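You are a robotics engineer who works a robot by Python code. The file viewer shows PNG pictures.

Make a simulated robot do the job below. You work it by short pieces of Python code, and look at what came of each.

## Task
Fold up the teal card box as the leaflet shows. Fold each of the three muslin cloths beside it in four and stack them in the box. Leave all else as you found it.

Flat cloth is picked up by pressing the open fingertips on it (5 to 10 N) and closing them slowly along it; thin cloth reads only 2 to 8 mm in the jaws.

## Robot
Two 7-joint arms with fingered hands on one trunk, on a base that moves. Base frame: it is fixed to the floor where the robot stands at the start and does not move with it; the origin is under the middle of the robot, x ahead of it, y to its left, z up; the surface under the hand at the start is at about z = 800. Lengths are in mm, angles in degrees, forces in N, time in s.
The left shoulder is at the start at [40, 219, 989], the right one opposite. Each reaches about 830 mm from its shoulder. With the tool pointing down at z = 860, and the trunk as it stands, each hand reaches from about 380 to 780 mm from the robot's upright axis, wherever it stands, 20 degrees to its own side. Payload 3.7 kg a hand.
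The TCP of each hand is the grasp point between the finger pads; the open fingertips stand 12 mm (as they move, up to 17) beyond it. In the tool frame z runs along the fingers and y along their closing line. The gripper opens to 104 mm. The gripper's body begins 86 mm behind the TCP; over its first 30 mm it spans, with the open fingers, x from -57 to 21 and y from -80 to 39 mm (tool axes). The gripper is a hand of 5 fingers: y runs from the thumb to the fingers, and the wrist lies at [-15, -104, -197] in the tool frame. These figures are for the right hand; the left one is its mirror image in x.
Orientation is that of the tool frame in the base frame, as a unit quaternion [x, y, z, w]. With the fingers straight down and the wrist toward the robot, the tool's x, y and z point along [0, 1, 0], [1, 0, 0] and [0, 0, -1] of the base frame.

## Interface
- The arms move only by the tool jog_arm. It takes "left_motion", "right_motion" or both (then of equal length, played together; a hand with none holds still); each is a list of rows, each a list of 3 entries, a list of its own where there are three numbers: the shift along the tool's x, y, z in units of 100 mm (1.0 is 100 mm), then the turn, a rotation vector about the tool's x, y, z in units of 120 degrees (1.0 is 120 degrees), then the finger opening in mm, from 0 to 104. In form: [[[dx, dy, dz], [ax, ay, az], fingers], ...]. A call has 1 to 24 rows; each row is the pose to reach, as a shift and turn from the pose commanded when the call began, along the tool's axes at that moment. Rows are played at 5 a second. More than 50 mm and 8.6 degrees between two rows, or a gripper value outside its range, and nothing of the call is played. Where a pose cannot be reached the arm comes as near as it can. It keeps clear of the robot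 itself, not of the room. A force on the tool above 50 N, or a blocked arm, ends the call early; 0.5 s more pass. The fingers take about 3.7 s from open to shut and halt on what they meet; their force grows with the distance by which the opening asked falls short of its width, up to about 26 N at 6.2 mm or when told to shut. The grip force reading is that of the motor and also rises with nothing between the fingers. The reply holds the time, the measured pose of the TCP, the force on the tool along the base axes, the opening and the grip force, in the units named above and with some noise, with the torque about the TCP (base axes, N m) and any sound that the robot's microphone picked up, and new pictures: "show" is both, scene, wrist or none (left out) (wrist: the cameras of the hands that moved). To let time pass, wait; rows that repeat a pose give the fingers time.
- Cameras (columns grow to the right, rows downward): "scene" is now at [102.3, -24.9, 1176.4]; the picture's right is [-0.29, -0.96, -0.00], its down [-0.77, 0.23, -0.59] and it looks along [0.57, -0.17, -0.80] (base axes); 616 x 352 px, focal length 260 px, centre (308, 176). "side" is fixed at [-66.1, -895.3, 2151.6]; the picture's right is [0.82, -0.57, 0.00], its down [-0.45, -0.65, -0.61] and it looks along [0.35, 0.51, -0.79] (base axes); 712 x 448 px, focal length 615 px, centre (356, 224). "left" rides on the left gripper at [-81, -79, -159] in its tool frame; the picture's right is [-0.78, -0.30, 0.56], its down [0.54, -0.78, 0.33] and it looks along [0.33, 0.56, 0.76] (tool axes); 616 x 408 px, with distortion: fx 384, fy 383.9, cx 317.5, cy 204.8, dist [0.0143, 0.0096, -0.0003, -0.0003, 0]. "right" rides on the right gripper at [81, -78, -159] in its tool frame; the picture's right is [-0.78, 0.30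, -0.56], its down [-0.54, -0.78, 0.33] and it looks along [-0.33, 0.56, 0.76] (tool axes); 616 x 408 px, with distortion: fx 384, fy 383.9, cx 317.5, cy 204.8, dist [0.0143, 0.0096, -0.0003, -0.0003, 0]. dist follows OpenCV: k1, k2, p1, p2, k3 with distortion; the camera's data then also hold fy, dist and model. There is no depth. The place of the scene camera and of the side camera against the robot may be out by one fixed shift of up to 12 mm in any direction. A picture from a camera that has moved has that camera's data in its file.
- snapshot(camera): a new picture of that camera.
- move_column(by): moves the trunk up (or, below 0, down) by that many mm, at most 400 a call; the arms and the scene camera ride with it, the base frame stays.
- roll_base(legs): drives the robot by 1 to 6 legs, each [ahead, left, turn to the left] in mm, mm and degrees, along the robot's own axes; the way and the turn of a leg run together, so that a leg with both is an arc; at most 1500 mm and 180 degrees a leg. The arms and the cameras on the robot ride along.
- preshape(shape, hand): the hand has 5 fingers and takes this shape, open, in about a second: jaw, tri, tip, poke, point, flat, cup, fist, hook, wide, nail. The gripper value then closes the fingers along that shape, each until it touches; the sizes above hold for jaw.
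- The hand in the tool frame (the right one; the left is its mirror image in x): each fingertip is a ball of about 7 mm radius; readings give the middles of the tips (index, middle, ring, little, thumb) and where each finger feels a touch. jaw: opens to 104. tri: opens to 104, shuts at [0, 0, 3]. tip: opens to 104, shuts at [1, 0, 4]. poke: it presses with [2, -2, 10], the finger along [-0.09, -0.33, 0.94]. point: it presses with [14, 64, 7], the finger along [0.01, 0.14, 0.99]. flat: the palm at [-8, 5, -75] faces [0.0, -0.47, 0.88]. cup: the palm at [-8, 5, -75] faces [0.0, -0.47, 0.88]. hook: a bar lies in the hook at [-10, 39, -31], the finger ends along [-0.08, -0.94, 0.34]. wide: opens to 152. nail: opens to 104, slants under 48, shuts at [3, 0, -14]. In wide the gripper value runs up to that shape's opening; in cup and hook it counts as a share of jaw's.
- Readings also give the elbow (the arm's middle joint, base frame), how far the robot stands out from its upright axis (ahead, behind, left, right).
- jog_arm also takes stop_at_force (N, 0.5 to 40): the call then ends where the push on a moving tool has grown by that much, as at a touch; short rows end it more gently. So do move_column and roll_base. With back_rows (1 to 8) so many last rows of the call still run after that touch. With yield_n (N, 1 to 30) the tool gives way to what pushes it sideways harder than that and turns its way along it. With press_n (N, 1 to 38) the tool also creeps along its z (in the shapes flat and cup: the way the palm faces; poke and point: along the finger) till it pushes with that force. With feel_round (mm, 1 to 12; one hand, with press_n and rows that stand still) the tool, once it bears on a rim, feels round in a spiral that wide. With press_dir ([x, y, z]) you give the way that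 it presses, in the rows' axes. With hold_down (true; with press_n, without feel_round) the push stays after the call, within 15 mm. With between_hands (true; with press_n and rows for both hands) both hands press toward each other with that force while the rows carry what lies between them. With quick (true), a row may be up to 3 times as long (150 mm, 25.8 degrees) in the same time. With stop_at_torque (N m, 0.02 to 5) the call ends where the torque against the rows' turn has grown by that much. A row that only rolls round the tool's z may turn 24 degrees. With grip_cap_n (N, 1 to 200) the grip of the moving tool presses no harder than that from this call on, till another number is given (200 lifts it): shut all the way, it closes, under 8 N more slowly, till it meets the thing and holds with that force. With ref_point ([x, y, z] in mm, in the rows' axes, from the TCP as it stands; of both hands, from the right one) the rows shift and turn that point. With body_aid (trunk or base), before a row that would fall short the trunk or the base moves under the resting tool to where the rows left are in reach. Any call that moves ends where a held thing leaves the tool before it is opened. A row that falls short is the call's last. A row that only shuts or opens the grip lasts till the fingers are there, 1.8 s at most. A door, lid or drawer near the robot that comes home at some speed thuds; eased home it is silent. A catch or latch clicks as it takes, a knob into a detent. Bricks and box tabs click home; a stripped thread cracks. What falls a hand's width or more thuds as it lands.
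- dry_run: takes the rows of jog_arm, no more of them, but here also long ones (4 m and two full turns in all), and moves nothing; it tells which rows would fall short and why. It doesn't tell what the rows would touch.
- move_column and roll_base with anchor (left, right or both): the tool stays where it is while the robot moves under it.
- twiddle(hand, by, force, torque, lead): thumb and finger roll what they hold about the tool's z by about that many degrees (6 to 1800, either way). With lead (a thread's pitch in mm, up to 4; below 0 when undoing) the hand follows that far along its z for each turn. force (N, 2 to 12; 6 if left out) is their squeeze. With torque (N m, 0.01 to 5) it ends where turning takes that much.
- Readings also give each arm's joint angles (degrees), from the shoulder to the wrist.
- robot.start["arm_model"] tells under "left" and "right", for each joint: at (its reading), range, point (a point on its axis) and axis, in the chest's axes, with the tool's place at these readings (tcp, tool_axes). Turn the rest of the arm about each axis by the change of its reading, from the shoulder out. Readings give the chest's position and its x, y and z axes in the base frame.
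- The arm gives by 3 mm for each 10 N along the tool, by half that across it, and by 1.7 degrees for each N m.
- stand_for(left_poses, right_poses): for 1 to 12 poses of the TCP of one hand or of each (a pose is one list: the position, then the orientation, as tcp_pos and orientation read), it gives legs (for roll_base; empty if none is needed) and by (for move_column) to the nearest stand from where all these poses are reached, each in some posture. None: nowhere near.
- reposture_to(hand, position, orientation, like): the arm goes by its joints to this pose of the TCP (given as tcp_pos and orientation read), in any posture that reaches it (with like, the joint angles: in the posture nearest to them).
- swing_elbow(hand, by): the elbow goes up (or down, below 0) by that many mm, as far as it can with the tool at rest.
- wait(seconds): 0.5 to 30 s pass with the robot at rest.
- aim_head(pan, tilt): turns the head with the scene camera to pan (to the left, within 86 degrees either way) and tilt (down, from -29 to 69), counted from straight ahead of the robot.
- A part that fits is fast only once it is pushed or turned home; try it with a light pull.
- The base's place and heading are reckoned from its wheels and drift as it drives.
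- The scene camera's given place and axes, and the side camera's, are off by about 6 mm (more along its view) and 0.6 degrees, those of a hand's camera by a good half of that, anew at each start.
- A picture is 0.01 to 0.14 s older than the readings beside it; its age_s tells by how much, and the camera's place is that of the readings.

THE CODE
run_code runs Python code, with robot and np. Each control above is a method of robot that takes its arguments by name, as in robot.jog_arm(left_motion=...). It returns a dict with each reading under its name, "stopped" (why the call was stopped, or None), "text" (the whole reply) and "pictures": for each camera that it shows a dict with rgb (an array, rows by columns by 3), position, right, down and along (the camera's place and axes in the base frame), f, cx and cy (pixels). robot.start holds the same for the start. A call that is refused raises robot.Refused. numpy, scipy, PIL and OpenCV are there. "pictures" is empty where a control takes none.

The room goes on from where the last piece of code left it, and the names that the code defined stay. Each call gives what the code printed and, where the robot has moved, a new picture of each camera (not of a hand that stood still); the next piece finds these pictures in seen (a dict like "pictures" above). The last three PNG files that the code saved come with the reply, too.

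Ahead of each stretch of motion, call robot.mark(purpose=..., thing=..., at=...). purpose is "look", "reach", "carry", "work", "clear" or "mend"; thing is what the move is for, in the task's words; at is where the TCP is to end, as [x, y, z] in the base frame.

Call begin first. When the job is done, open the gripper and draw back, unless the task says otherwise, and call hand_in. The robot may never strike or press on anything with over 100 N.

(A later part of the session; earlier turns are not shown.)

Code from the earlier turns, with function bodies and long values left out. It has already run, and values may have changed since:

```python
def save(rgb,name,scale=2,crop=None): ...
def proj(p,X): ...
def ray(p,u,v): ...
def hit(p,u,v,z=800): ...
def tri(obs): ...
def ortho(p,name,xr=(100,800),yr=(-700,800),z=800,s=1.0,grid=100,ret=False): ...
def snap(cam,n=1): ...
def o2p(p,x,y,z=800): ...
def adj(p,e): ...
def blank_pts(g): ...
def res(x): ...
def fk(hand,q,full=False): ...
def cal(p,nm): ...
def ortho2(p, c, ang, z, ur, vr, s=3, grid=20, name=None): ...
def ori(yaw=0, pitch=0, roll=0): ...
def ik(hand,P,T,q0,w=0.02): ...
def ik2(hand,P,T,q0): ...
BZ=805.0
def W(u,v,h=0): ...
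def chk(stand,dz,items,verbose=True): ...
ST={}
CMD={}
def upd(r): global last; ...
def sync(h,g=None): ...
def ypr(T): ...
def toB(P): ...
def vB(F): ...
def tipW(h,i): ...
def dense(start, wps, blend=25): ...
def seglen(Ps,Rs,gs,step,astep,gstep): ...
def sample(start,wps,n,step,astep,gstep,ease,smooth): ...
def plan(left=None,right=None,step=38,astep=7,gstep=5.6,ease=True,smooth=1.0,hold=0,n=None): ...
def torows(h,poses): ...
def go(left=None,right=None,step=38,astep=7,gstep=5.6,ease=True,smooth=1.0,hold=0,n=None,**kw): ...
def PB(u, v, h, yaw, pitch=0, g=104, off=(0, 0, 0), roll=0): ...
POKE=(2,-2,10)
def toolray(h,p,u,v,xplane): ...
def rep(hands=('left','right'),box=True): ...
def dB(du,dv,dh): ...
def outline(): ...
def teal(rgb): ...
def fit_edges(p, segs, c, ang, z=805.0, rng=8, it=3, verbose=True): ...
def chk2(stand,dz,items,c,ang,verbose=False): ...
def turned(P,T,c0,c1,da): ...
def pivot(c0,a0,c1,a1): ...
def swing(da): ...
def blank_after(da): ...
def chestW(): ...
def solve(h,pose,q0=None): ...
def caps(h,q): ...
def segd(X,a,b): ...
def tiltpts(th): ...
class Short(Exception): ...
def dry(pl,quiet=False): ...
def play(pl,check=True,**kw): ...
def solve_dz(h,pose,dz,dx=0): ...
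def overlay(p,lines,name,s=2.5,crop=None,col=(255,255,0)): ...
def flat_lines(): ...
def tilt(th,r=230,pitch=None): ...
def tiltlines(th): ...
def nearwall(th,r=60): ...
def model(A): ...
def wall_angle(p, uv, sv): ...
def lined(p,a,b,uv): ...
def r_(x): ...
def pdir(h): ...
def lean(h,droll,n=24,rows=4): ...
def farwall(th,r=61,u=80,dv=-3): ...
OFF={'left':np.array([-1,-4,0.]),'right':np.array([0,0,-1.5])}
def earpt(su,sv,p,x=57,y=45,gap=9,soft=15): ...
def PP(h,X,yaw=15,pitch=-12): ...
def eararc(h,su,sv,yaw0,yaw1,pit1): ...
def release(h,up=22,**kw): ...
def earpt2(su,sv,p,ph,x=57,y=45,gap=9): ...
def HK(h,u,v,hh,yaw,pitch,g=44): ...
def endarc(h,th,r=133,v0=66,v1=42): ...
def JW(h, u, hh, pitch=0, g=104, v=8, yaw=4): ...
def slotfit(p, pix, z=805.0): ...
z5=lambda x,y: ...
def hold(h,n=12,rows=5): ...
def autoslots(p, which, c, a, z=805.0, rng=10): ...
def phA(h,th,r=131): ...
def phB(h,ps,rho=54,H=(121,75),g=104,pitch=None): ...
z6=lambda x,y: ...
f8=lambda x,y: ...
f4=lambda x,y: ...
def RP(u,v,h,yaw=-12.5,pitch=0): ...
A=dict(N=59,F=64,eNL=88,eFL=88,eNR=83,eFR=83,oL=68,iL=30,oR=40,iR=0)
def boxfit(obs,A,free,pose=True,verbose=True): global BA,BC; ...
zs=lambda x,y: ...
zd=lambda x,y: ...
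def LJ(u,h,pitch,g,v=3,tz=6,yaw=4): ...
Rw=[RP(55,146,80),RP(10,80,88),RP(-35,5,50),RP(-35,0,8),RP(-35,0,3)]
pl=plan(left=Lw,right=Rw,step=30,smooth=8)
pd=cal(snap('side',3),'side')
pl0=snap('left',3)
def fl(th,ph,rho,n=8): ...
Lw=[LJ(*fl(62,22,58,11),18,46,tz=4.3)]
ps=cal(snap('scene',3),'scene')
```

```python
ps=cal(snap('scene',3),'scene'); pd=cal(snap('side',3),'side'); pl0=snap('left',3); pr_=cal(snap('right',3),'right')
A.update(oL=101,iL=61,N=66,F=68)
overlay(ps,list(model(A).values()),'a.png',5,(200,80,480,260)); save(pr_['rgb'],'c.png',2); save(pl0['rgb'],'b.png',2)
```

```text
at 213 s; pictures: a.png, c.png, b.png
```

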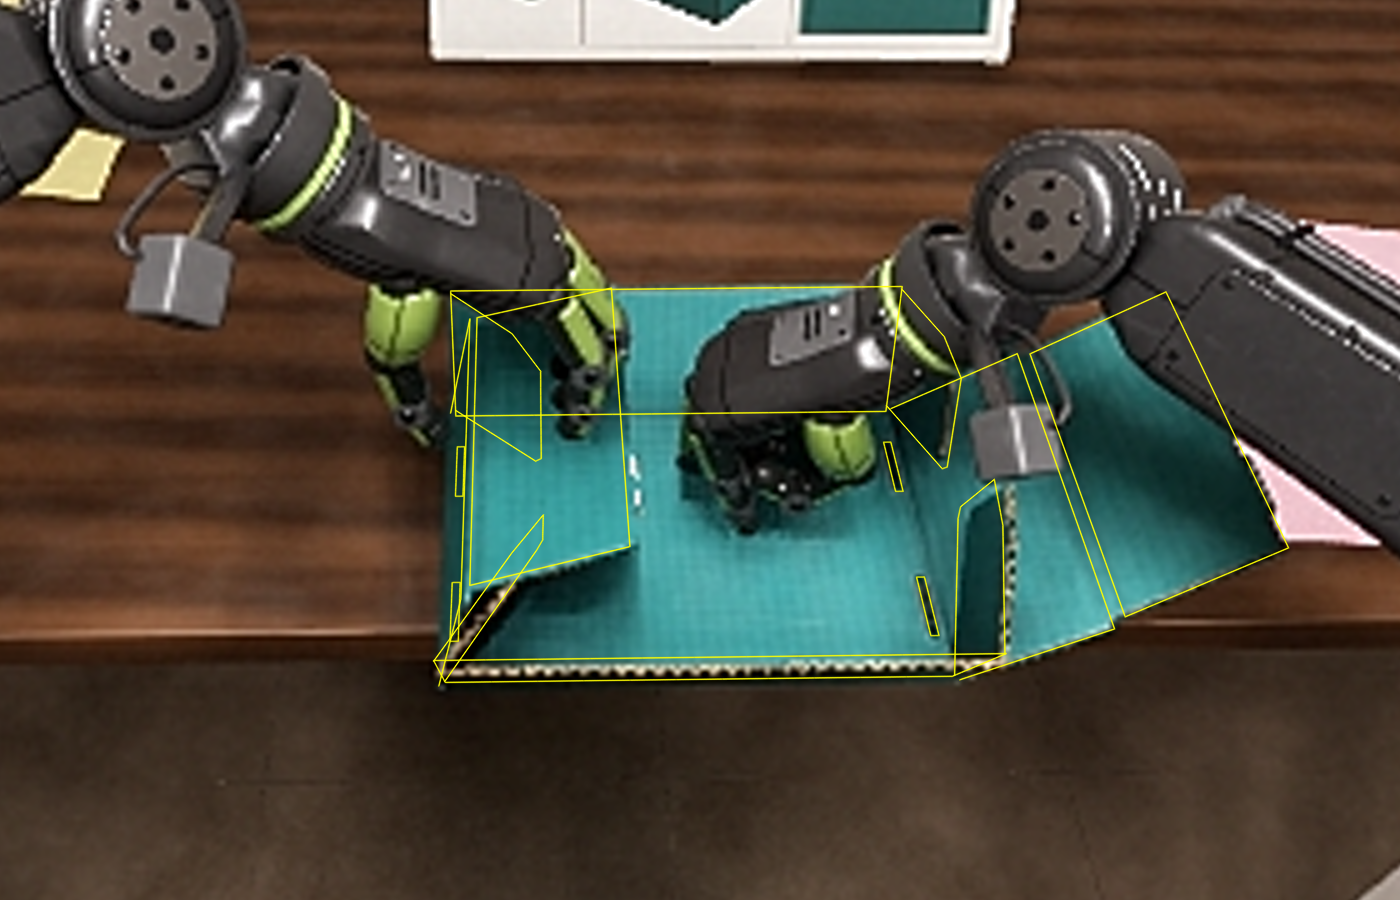

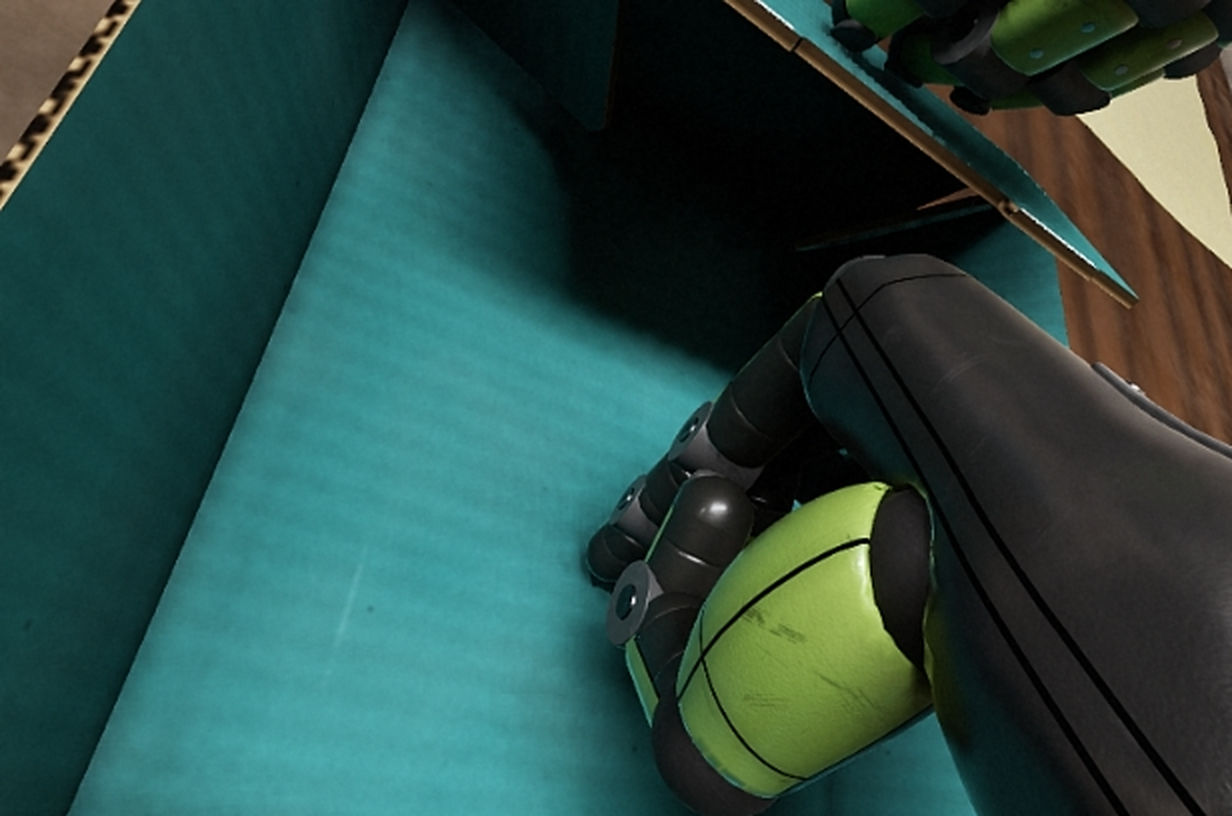

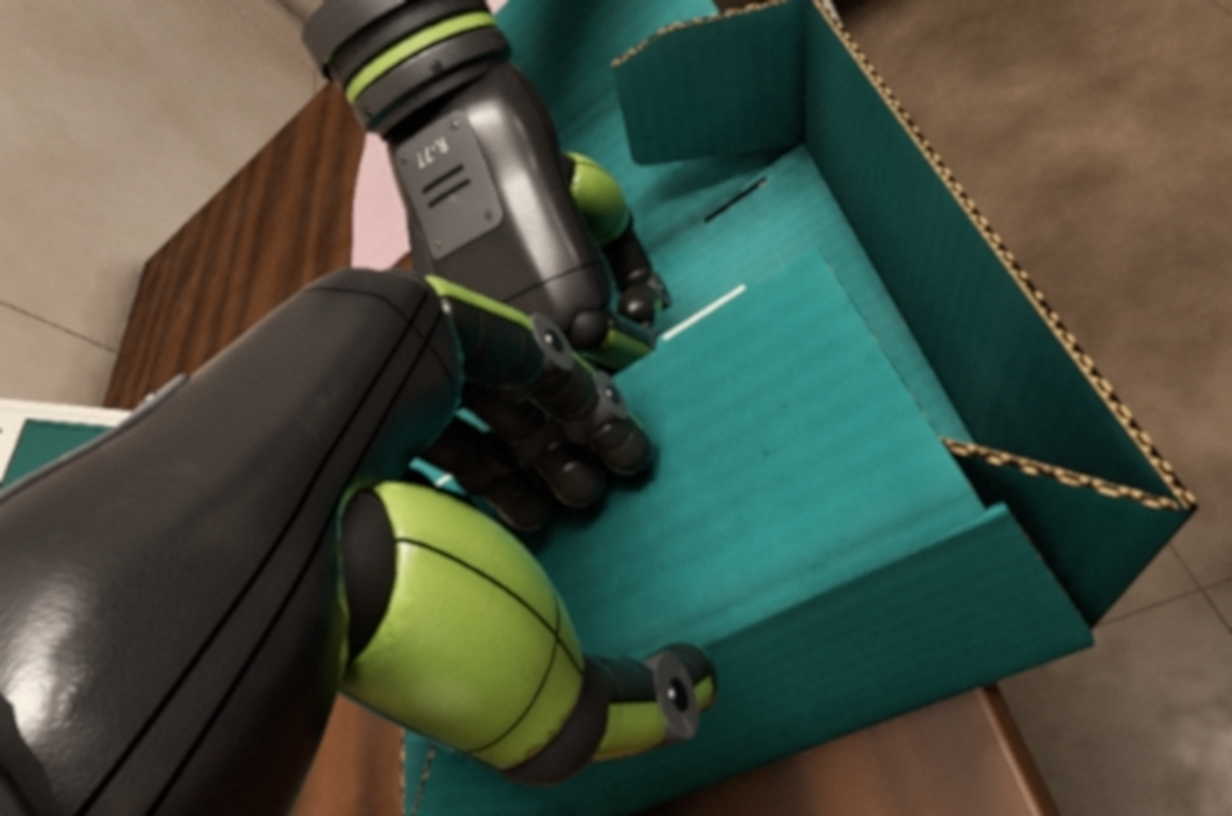

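```python
sync('right'); print(fl(89,84,63))
Rw=[RP(-35,0,7),RP(-22,0,9),RP(3,0,9)]
Lw=[LJ(61.5,98,6,46,tz=4.3),LJ(62,94,7,46,tz=4.3)]
robot.mark(purpose='work',thing='teal card box: left end wall',at=[float(x) for x in Rw[-1][0]])
go(left=Lw,right=Rw,step=6,hold=2); rep()
ps=cal(snap('scene',3),'scene'); A.update(oL=90,iL=82,eNL=130,eFL=130,N=63,F=65)
overlay(ps,list(model(A).values()),'a.png',5,(200,80,480,260))
```

```text
[59.3 93.1]
!! right off by 6.4 [ 0.2 -2.4 -5.9]
t 215.2 | stopped:  | left_mean force: [-1.31, 4.89, 8.02] / left_touch: [[-9.8, 26.4, 10.7], [6.9, 28.1, 11.7], -, -, -] / right_mean force: [0.72, -7.41, -1.19] / right_touch: [[11.0, 29.9, -73.2], -, -, -, -]
 L P[238.4   9.1 901.6] ypr[-80.    7.   -0.2] g44.5 gf0.1 | box: idx[61.9  6.9 96.9] th[118.6   4.7  90. ] F[6.2 0.6 8.2]
 R P[251.9 -76.5 816.6] ypr[83.5  0.3  0.2] g0.0 gf0.1 | box: idx[0.6 1.4 9.5] th[-0.   4.7 52.9] F[-8.3  0.4 -1.5]
at 215 s; pictures: scene, right, left, side, a.png
```

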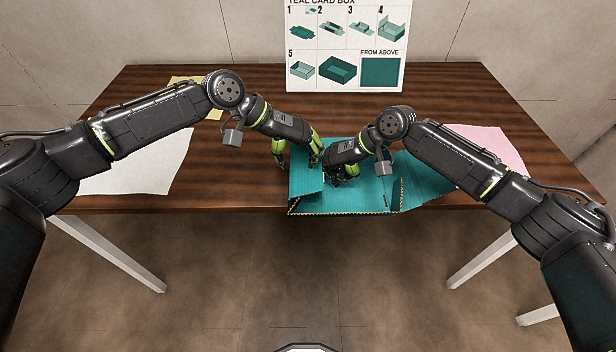

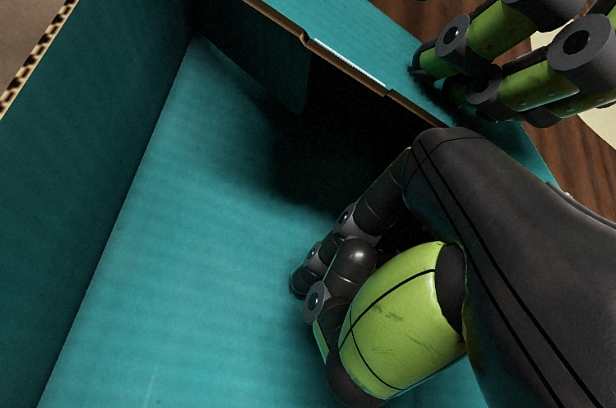

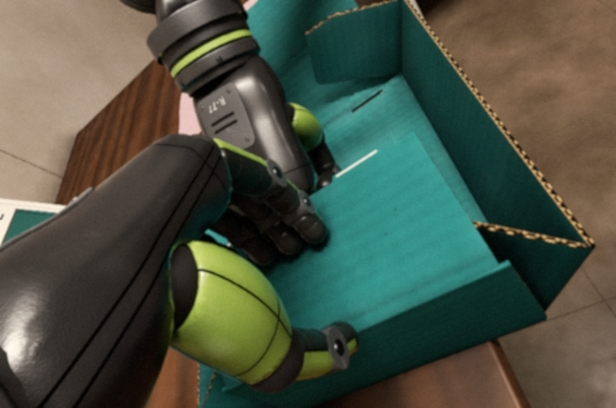

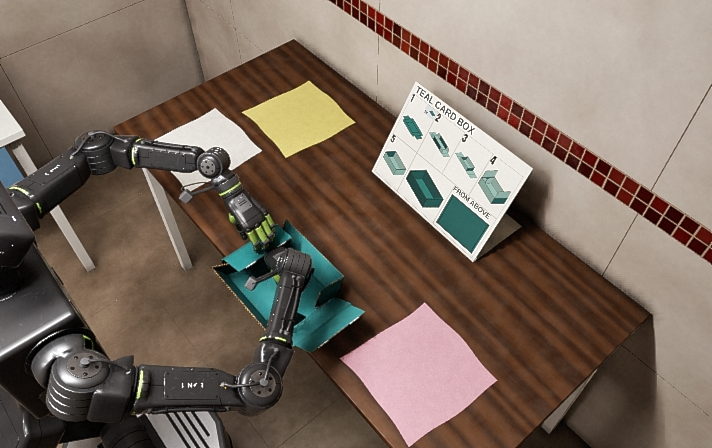

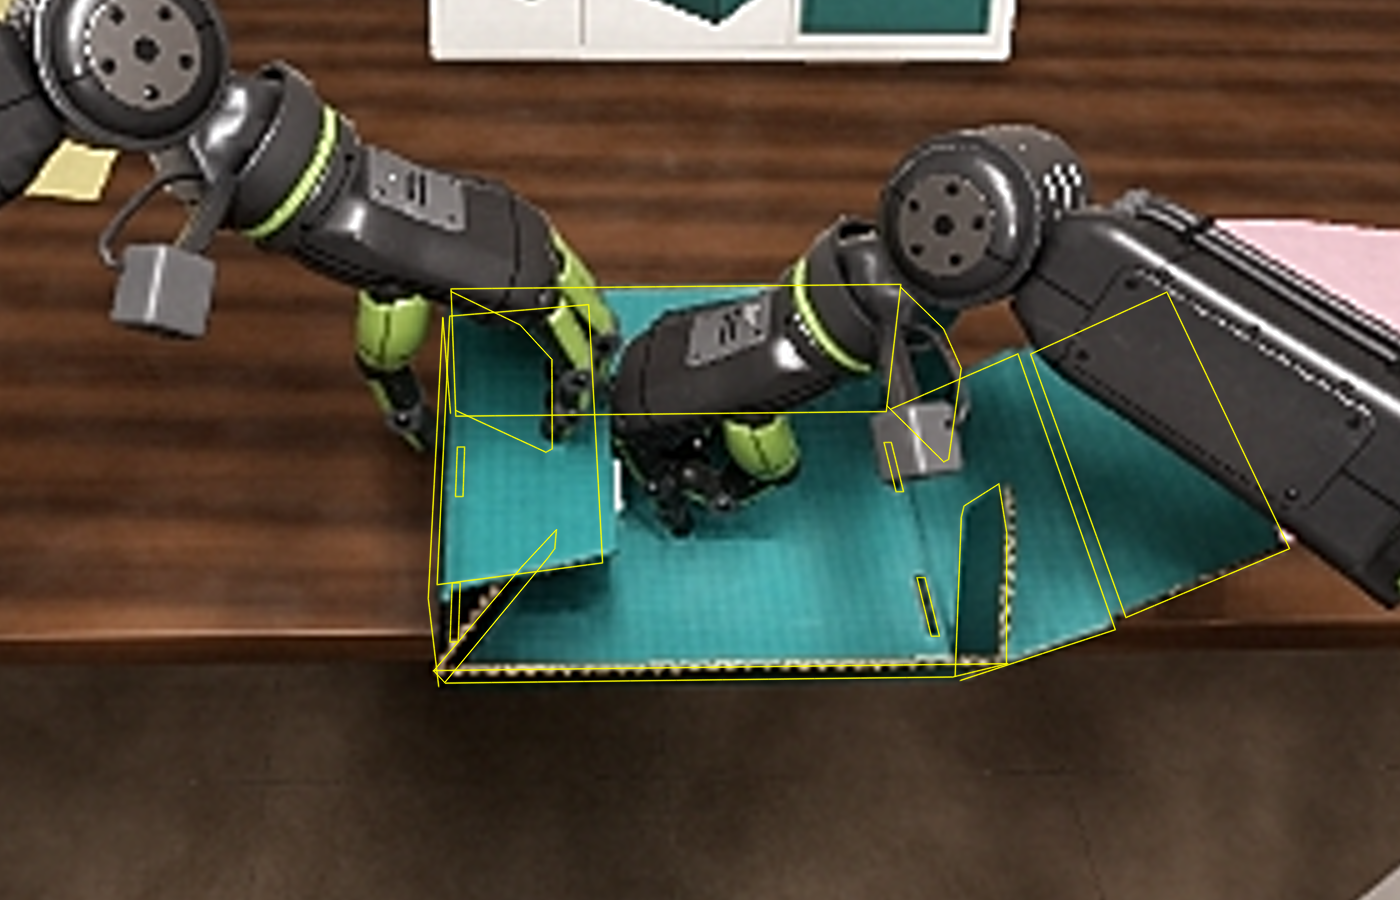

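```python
ps=cal(snap('scene',3),'scene'); pd=cal(snap('side',3),'side'); pl0=snap('left',3); pr0=snap('right',3); pr_=cal(pr0,'right')
save(ps['rgb'],'a.png',10,(265,130,355,225)); save(pr0['rgb'],'c.png',3,(150,0,616,220)); save(pl0['rgb'],'b.png',3,(200,80,616,408))
```

```text
at 215 s; pictures: a.png, c.png, b.png
```

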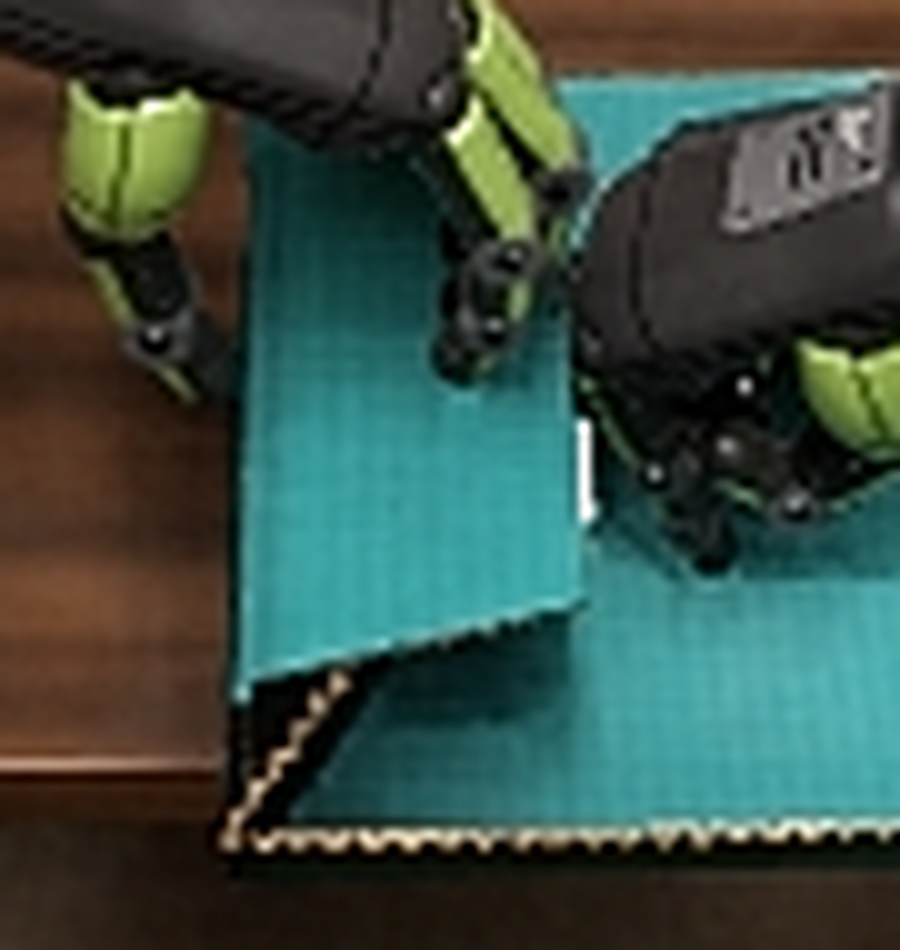

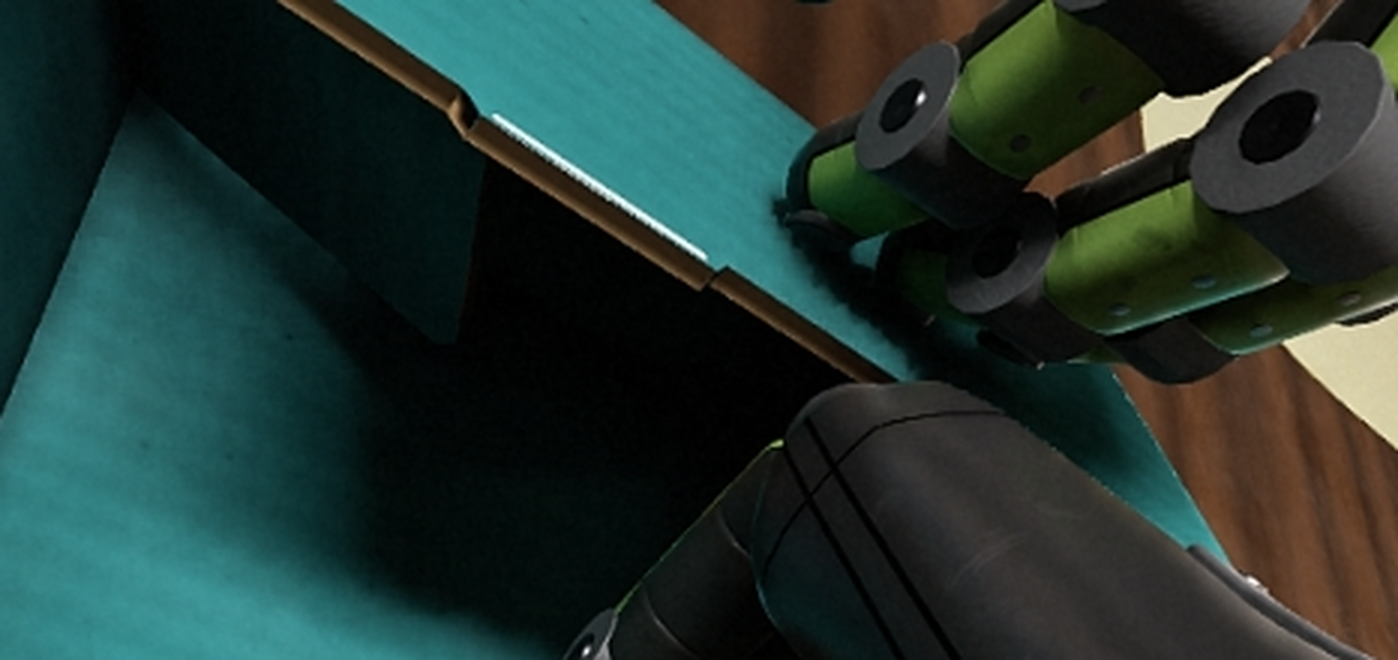

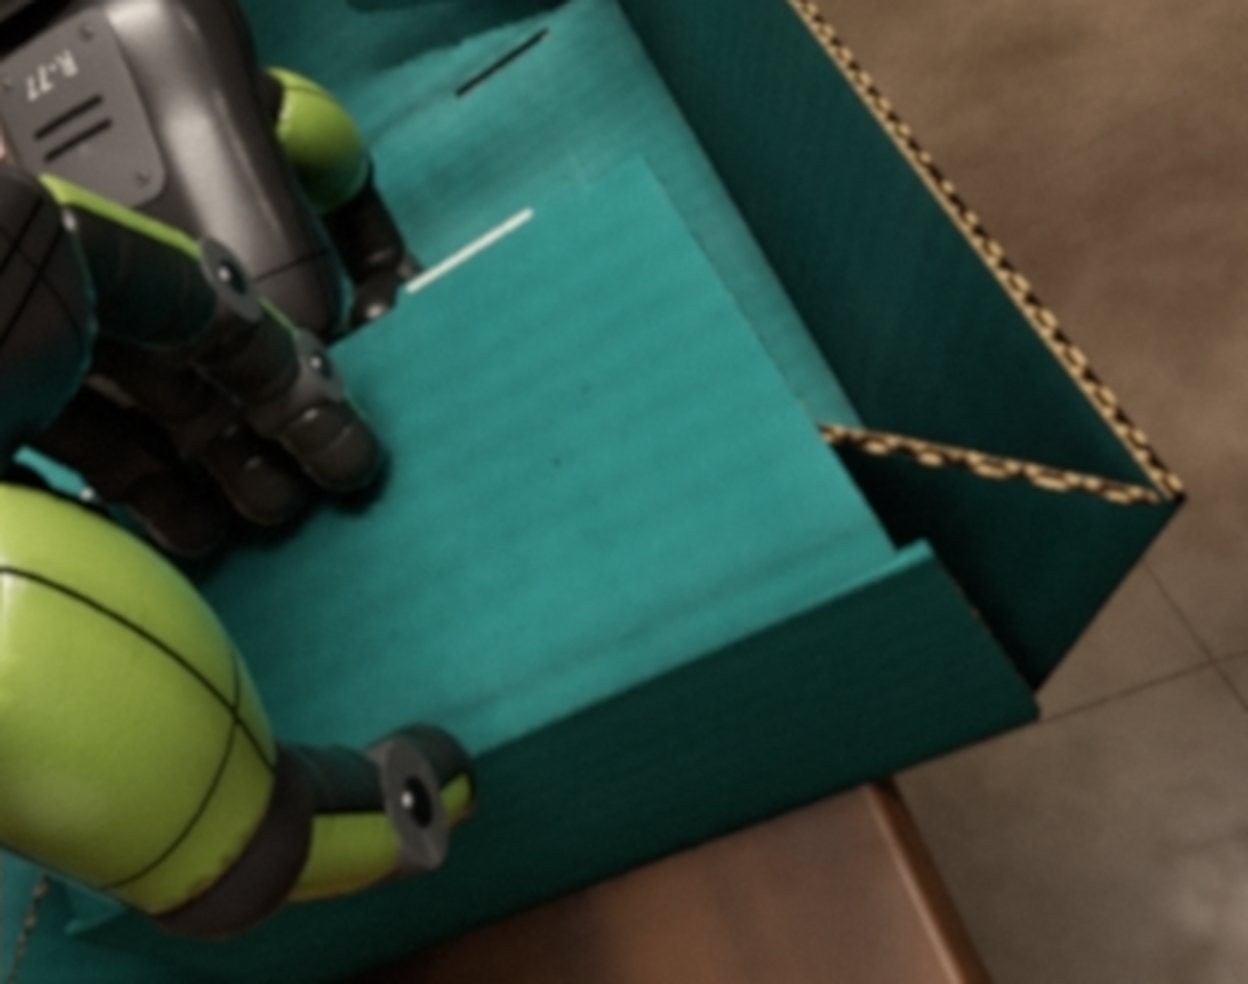

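```python
za=lambda x,y:(265+x/10,130+y/10); zr=lambda x,y:(150+x/3,y/3); zl=lambda x,y:(200+x/3,80+y/3)
for nm,o in dict(tab_in=[(ps,*za(583,420)),(pr_,*zr(705,258))],tab_out=[(ps,*za(587,518)),(pr_,*zr(495,118))],
   tabL=[(pl0,*zl(409,290)),(pr0,*zr(705,258))],tabL2=[(pl0,*zl(530,212)),(pr0,*zr(495,118))],tabLS=[(pl0,*zl(409,290)),(ps,*za(583,420))],
   idx=[(ps,*za(457,358)),(pr_,*zr(828,205))], corner=[(ps,*za(243,700)),(pl0,*zl(925,543))]).items():
    X,e=tri(o); print(nm,toB(X),e)
print(toB(tipW('left',0)),toB(tipW('left',4)),ST['left']['tips'])
print('corner at h=73',toB(hit(ps,*za(243,700),BZ+73)))
```

```text
tab_in [40.7 31.9 98.8] [np.float64(0.9), np.float64(0.9)]
tab_out [41.3 59.2 98.3] [np.float64(1.0), np.float64(1.0)]
tabL [ 40.6  29.7 100.3] [np.float64(2.8), np.float64(2.8)]
tabL2 [ 40.2  56.9 100.6] [np.float64(3.8), np.float64(3.8)]
tabLS [39.5 28.7 98. ] [np.float64(3.0), np.float64(3.0)]
idx [68.   9.5 95.6] [np.float64(1.4), np.float64(1.4)]
corner [112.3  84.   70.8] [np.float64(4.5), np.float64(4.5)]
[61.9  6.9 96.9] [118.6   4.7  90. ] [[ -6.4  26.1   2.9]
 [ 11.   29.    3.5]
 [ 26.8  30.    0.4]
 [ 42.9  32.3 -11.8]
 [  0.  -30.7   2.9]]
corner at h=73 [115.4  89.1  73. ]
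at 215 s; pictures: none, as the robot has not moved
```

```python
d=RP(-35,0,-2.5)[0]-np.array([255.7,-112.9,815.8]); print(d)
CMD['right']=(CMD['right'][0]+d,CMD['right'][1],CMD['right'][2]); print(ST['right']['P']-CMD['right'][0])
Lw=[LJ(67,93.5,7,46,tz=4.3)]
go_kw={}
robot.mark(purpose='reach',thing='teal card box: far long wall',at=[float(x) for x in RP(35,-136,54,-20)[0]])
pl=plan(right=[RP(-12,0,10),RP(-22,-10,60),RP(-15,-70,86,-16),RP(10,-132,84,-20),RP(35,-137,54,-20)],step=30)
l0=plan(left=Lw,n=2)['left']; pl['left']=l0+[l0[-1]]*(len(pl['right'])-2)
for p in pl['right']: print(toB(p[0]+p[1]@np.array(POKE)))
print(dry(pl))
```

```text
[-0.1  1.  -4.8]
[ 0.3 -3.5 -1.1]
[-8.7 -1.  12.1]
[-17.6  -6.7  37.3]
[-19.7 -21.   59.1]
[-17.9 -44.8  73.5]
[-12.2 -72.   81.3]
[ -3.1 -99.5  83.5]
[   9.6 -122.3   78.3]
[  25.5 -135.1   63.8]
[  35.  -137.    52.5]
dry: every row is in reach
True
at 215 s; pictures: scene, side
```

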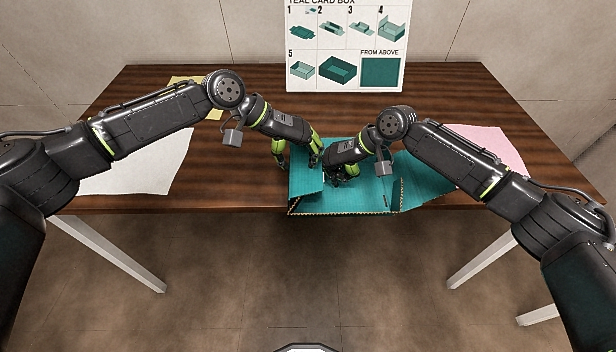

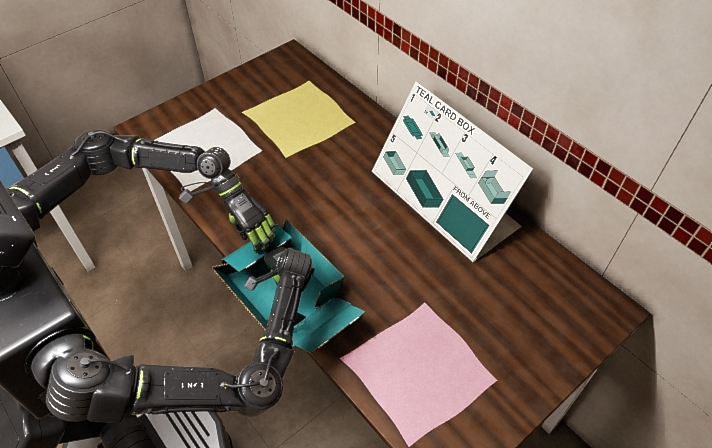

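```python
play(pl); rep()
robot.mark(purpose='work',thing='teal card box: far long wall',at=[float(x) for x in RP(35,-103,54,-20)[0]])
go(right=[RP(35,-103,54,-20)],step=6,hold=2); rep()
ps=cal(snap('scene',3),'scene'); A.update(oL=96,iL=69,eNL=120,eFL=100,N=65,F=85)
overlay(ps,list(model(A).values()),'a.png',5,(200,80,480,260))
```

```text
t 218.1 | stopped:  | left_touch: [[-10.9, 31.2, 12.4], -, -, -, -]
 L P[236.8  13.  897.9] ypr[-80.    7.   -0.4] g46.6 gf0.0 | box: idx[63.4  7.9 92.1] th[122.7   5.9  86.3] F[0.5 0.3 2.9]
 R P[384.7 -28.  866.5] ypr[76.2 -0.5 -0.1] g0.0 gf0.0 | box: idx[  37.6 -136.4   58.8] th[  36.3 -132.1  102.8] F[-0.3 -0.3  0.2]
t 220.4 | stopped:  | left_mean force: [-1.17, 0.51, 2.88] / left_touch: [[-9.6, 31.2, 11.6], [6.6, 29.3, 11.7], -, -, -] / right_mean force: [2.91, -0.64, 0.56] / right_touch: [[9.0, 0.8, -2.7], -, -, -, -]
 L P[236.9  13.  897.7] ypr[-80.1   6.9  -0.4] g46.9 gf0.0 | box: idx[62.2  7.4 94.4] th[122.7   5.7  86.1] F[0.5 0.8 2.6]
 R P[350.1 -31.9 866.7] ypr[76.2 -0.6 -0.1] g0.0 gf0.1 | box: idx[  36.9 -102.3   58.7] th[ 36.  -97.3 103. ] F[-1.1 -1.6  0.5]
at 220 s; pictures: scene, right, left, side, a.png
```

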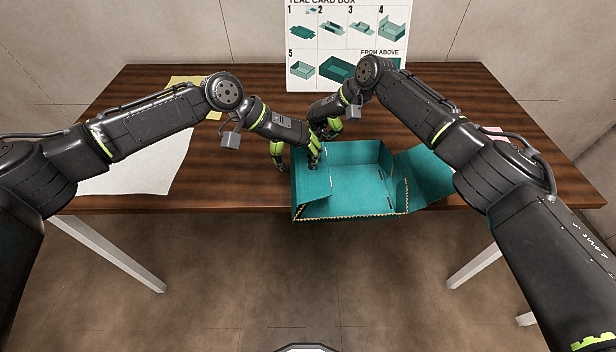

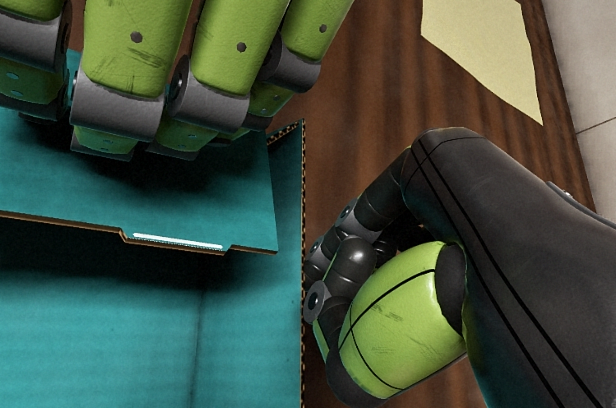

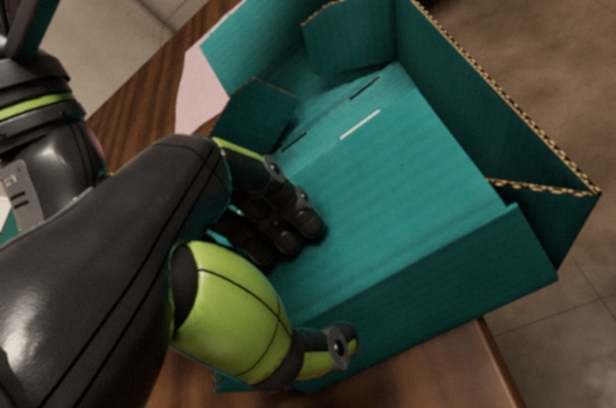

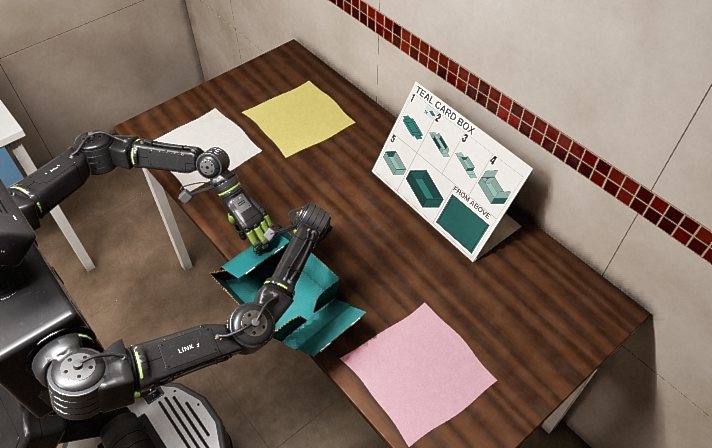

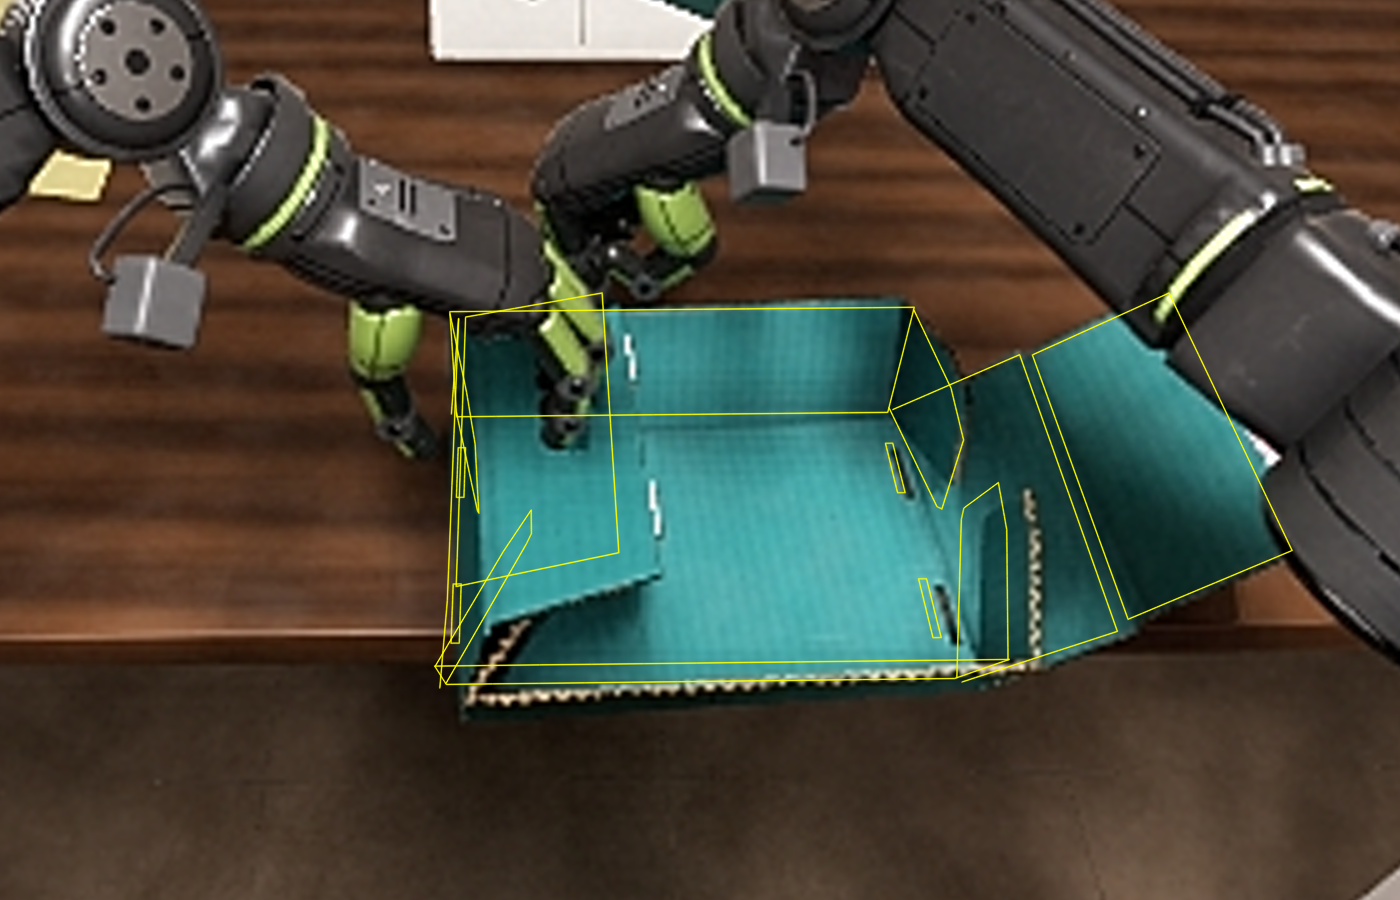

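```python
ps=cal(snap('scene',3),'scene'); pd=cal(snap('side',3),'side'); pl0=snap('left',3); pr0=snap('right',3); pr_=cal(pr0,'right')
save(ps['rgb'],'a.png',5,(200,80,480,260)); save(pr0['rgb'],'c.png',2); save(pl0['rgb'],'b.png',2)
```

```text
at 220 s; pictures: a.png, c.png, b.png
```

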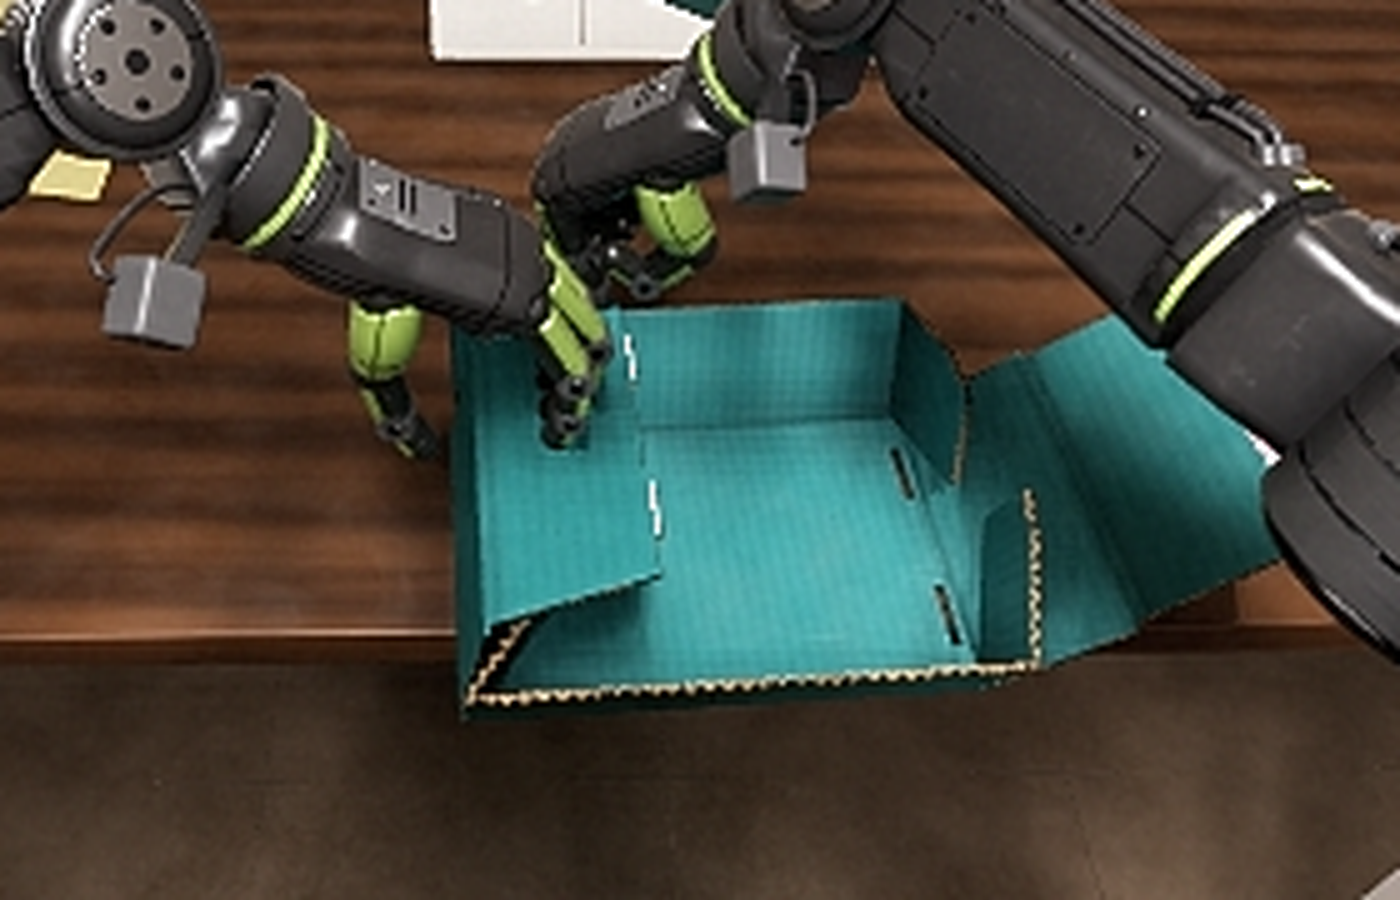

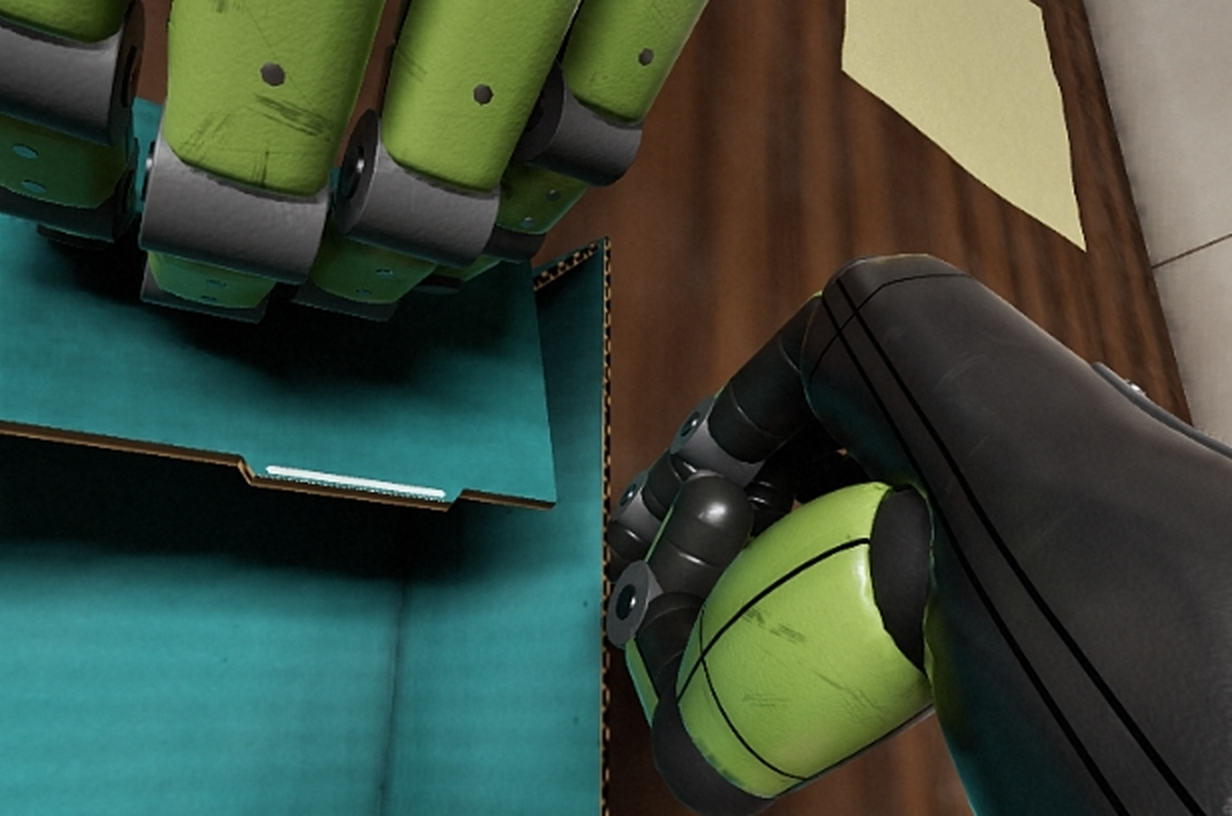

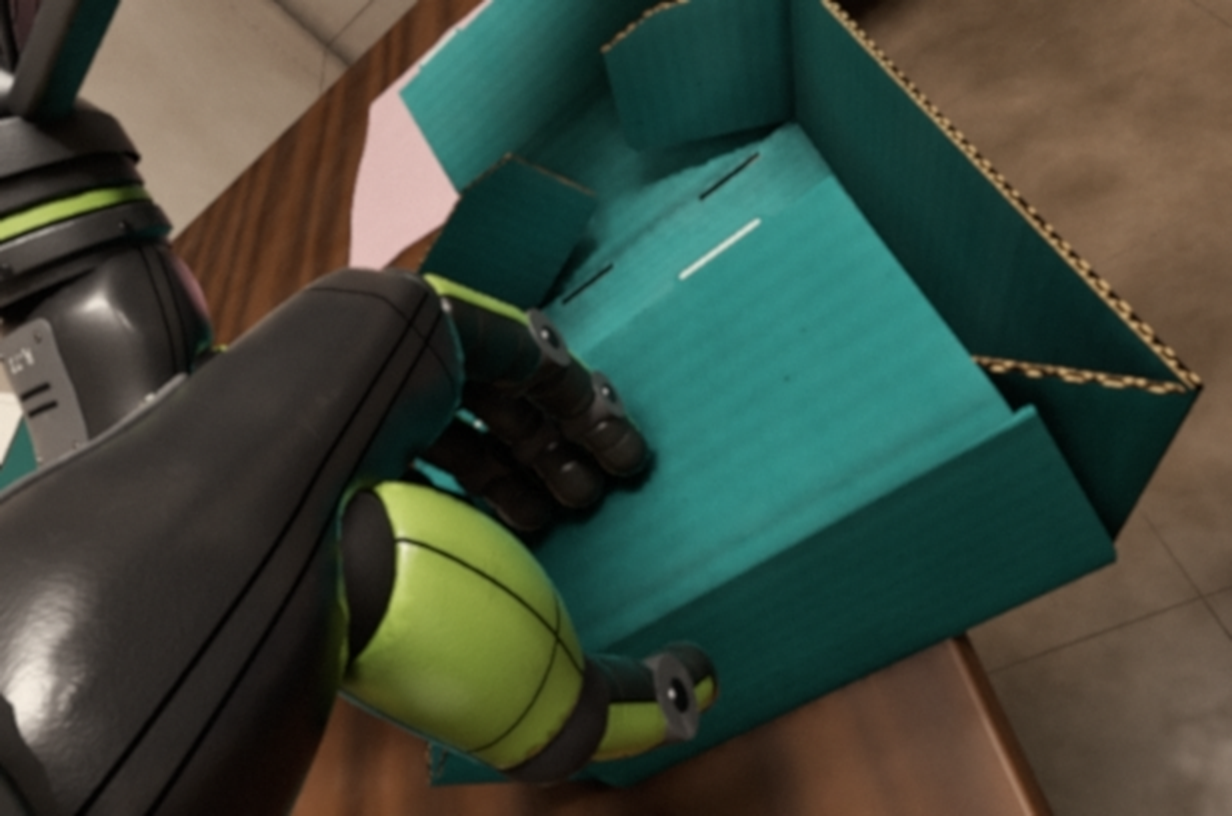

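```python
z2=lambda x,y:(x/2,y/2)
A.update(oL=102,iL=58,N=66,F=75)
obs=[(ps,zs(947,614),'s-11','c'),(ps,zs(902,473),'s-1-1','c'),(ps,zs(900,300),'F',2),(ps,zs(474,699),'N',1),(ps,zs(1036,664),'N',2),(ps,zs(468,716),'oL',0),(ps,zs(488,630),'oL',1),
 (ps,zs(660,574),'iL',1),(ps,zs(619,309),'iL',2),(pr_,z2(554,506),'iL',2),(pr_,z2(603,245),'F',1),(ps,zs(892,417),'F',3),(ps,zs(1136,632),'oR',1)]
boxfit(obs,A,['N','F','oL','iL','oR'])
L=list(model(A).values())
overlay(ps,L,'a.png',5,(200,80,480,260)); overlay(pr_,L,'c.png',2)
print(toB(tipW('left',0)),toB(tipW('left',4)),toB(tipW('right',0)))
```

```text
BC [240.3 -85.7] BA 98.86 {'N': 65.5, 'F': 72.0, 'oL': 101.3, 'iL': 62.3, 'oR': 36.5} res [0.3 0.2 5.  4.7 1.5 3.4 0.9 0.1 0.4 0.4 0.8 0.8 1.9]
[67.8 -6.4 94.4] [128.2 -11.3  86.1] [  36.8 -114.6   58.7]
at 220 s; pictures: a.png, c.png
```

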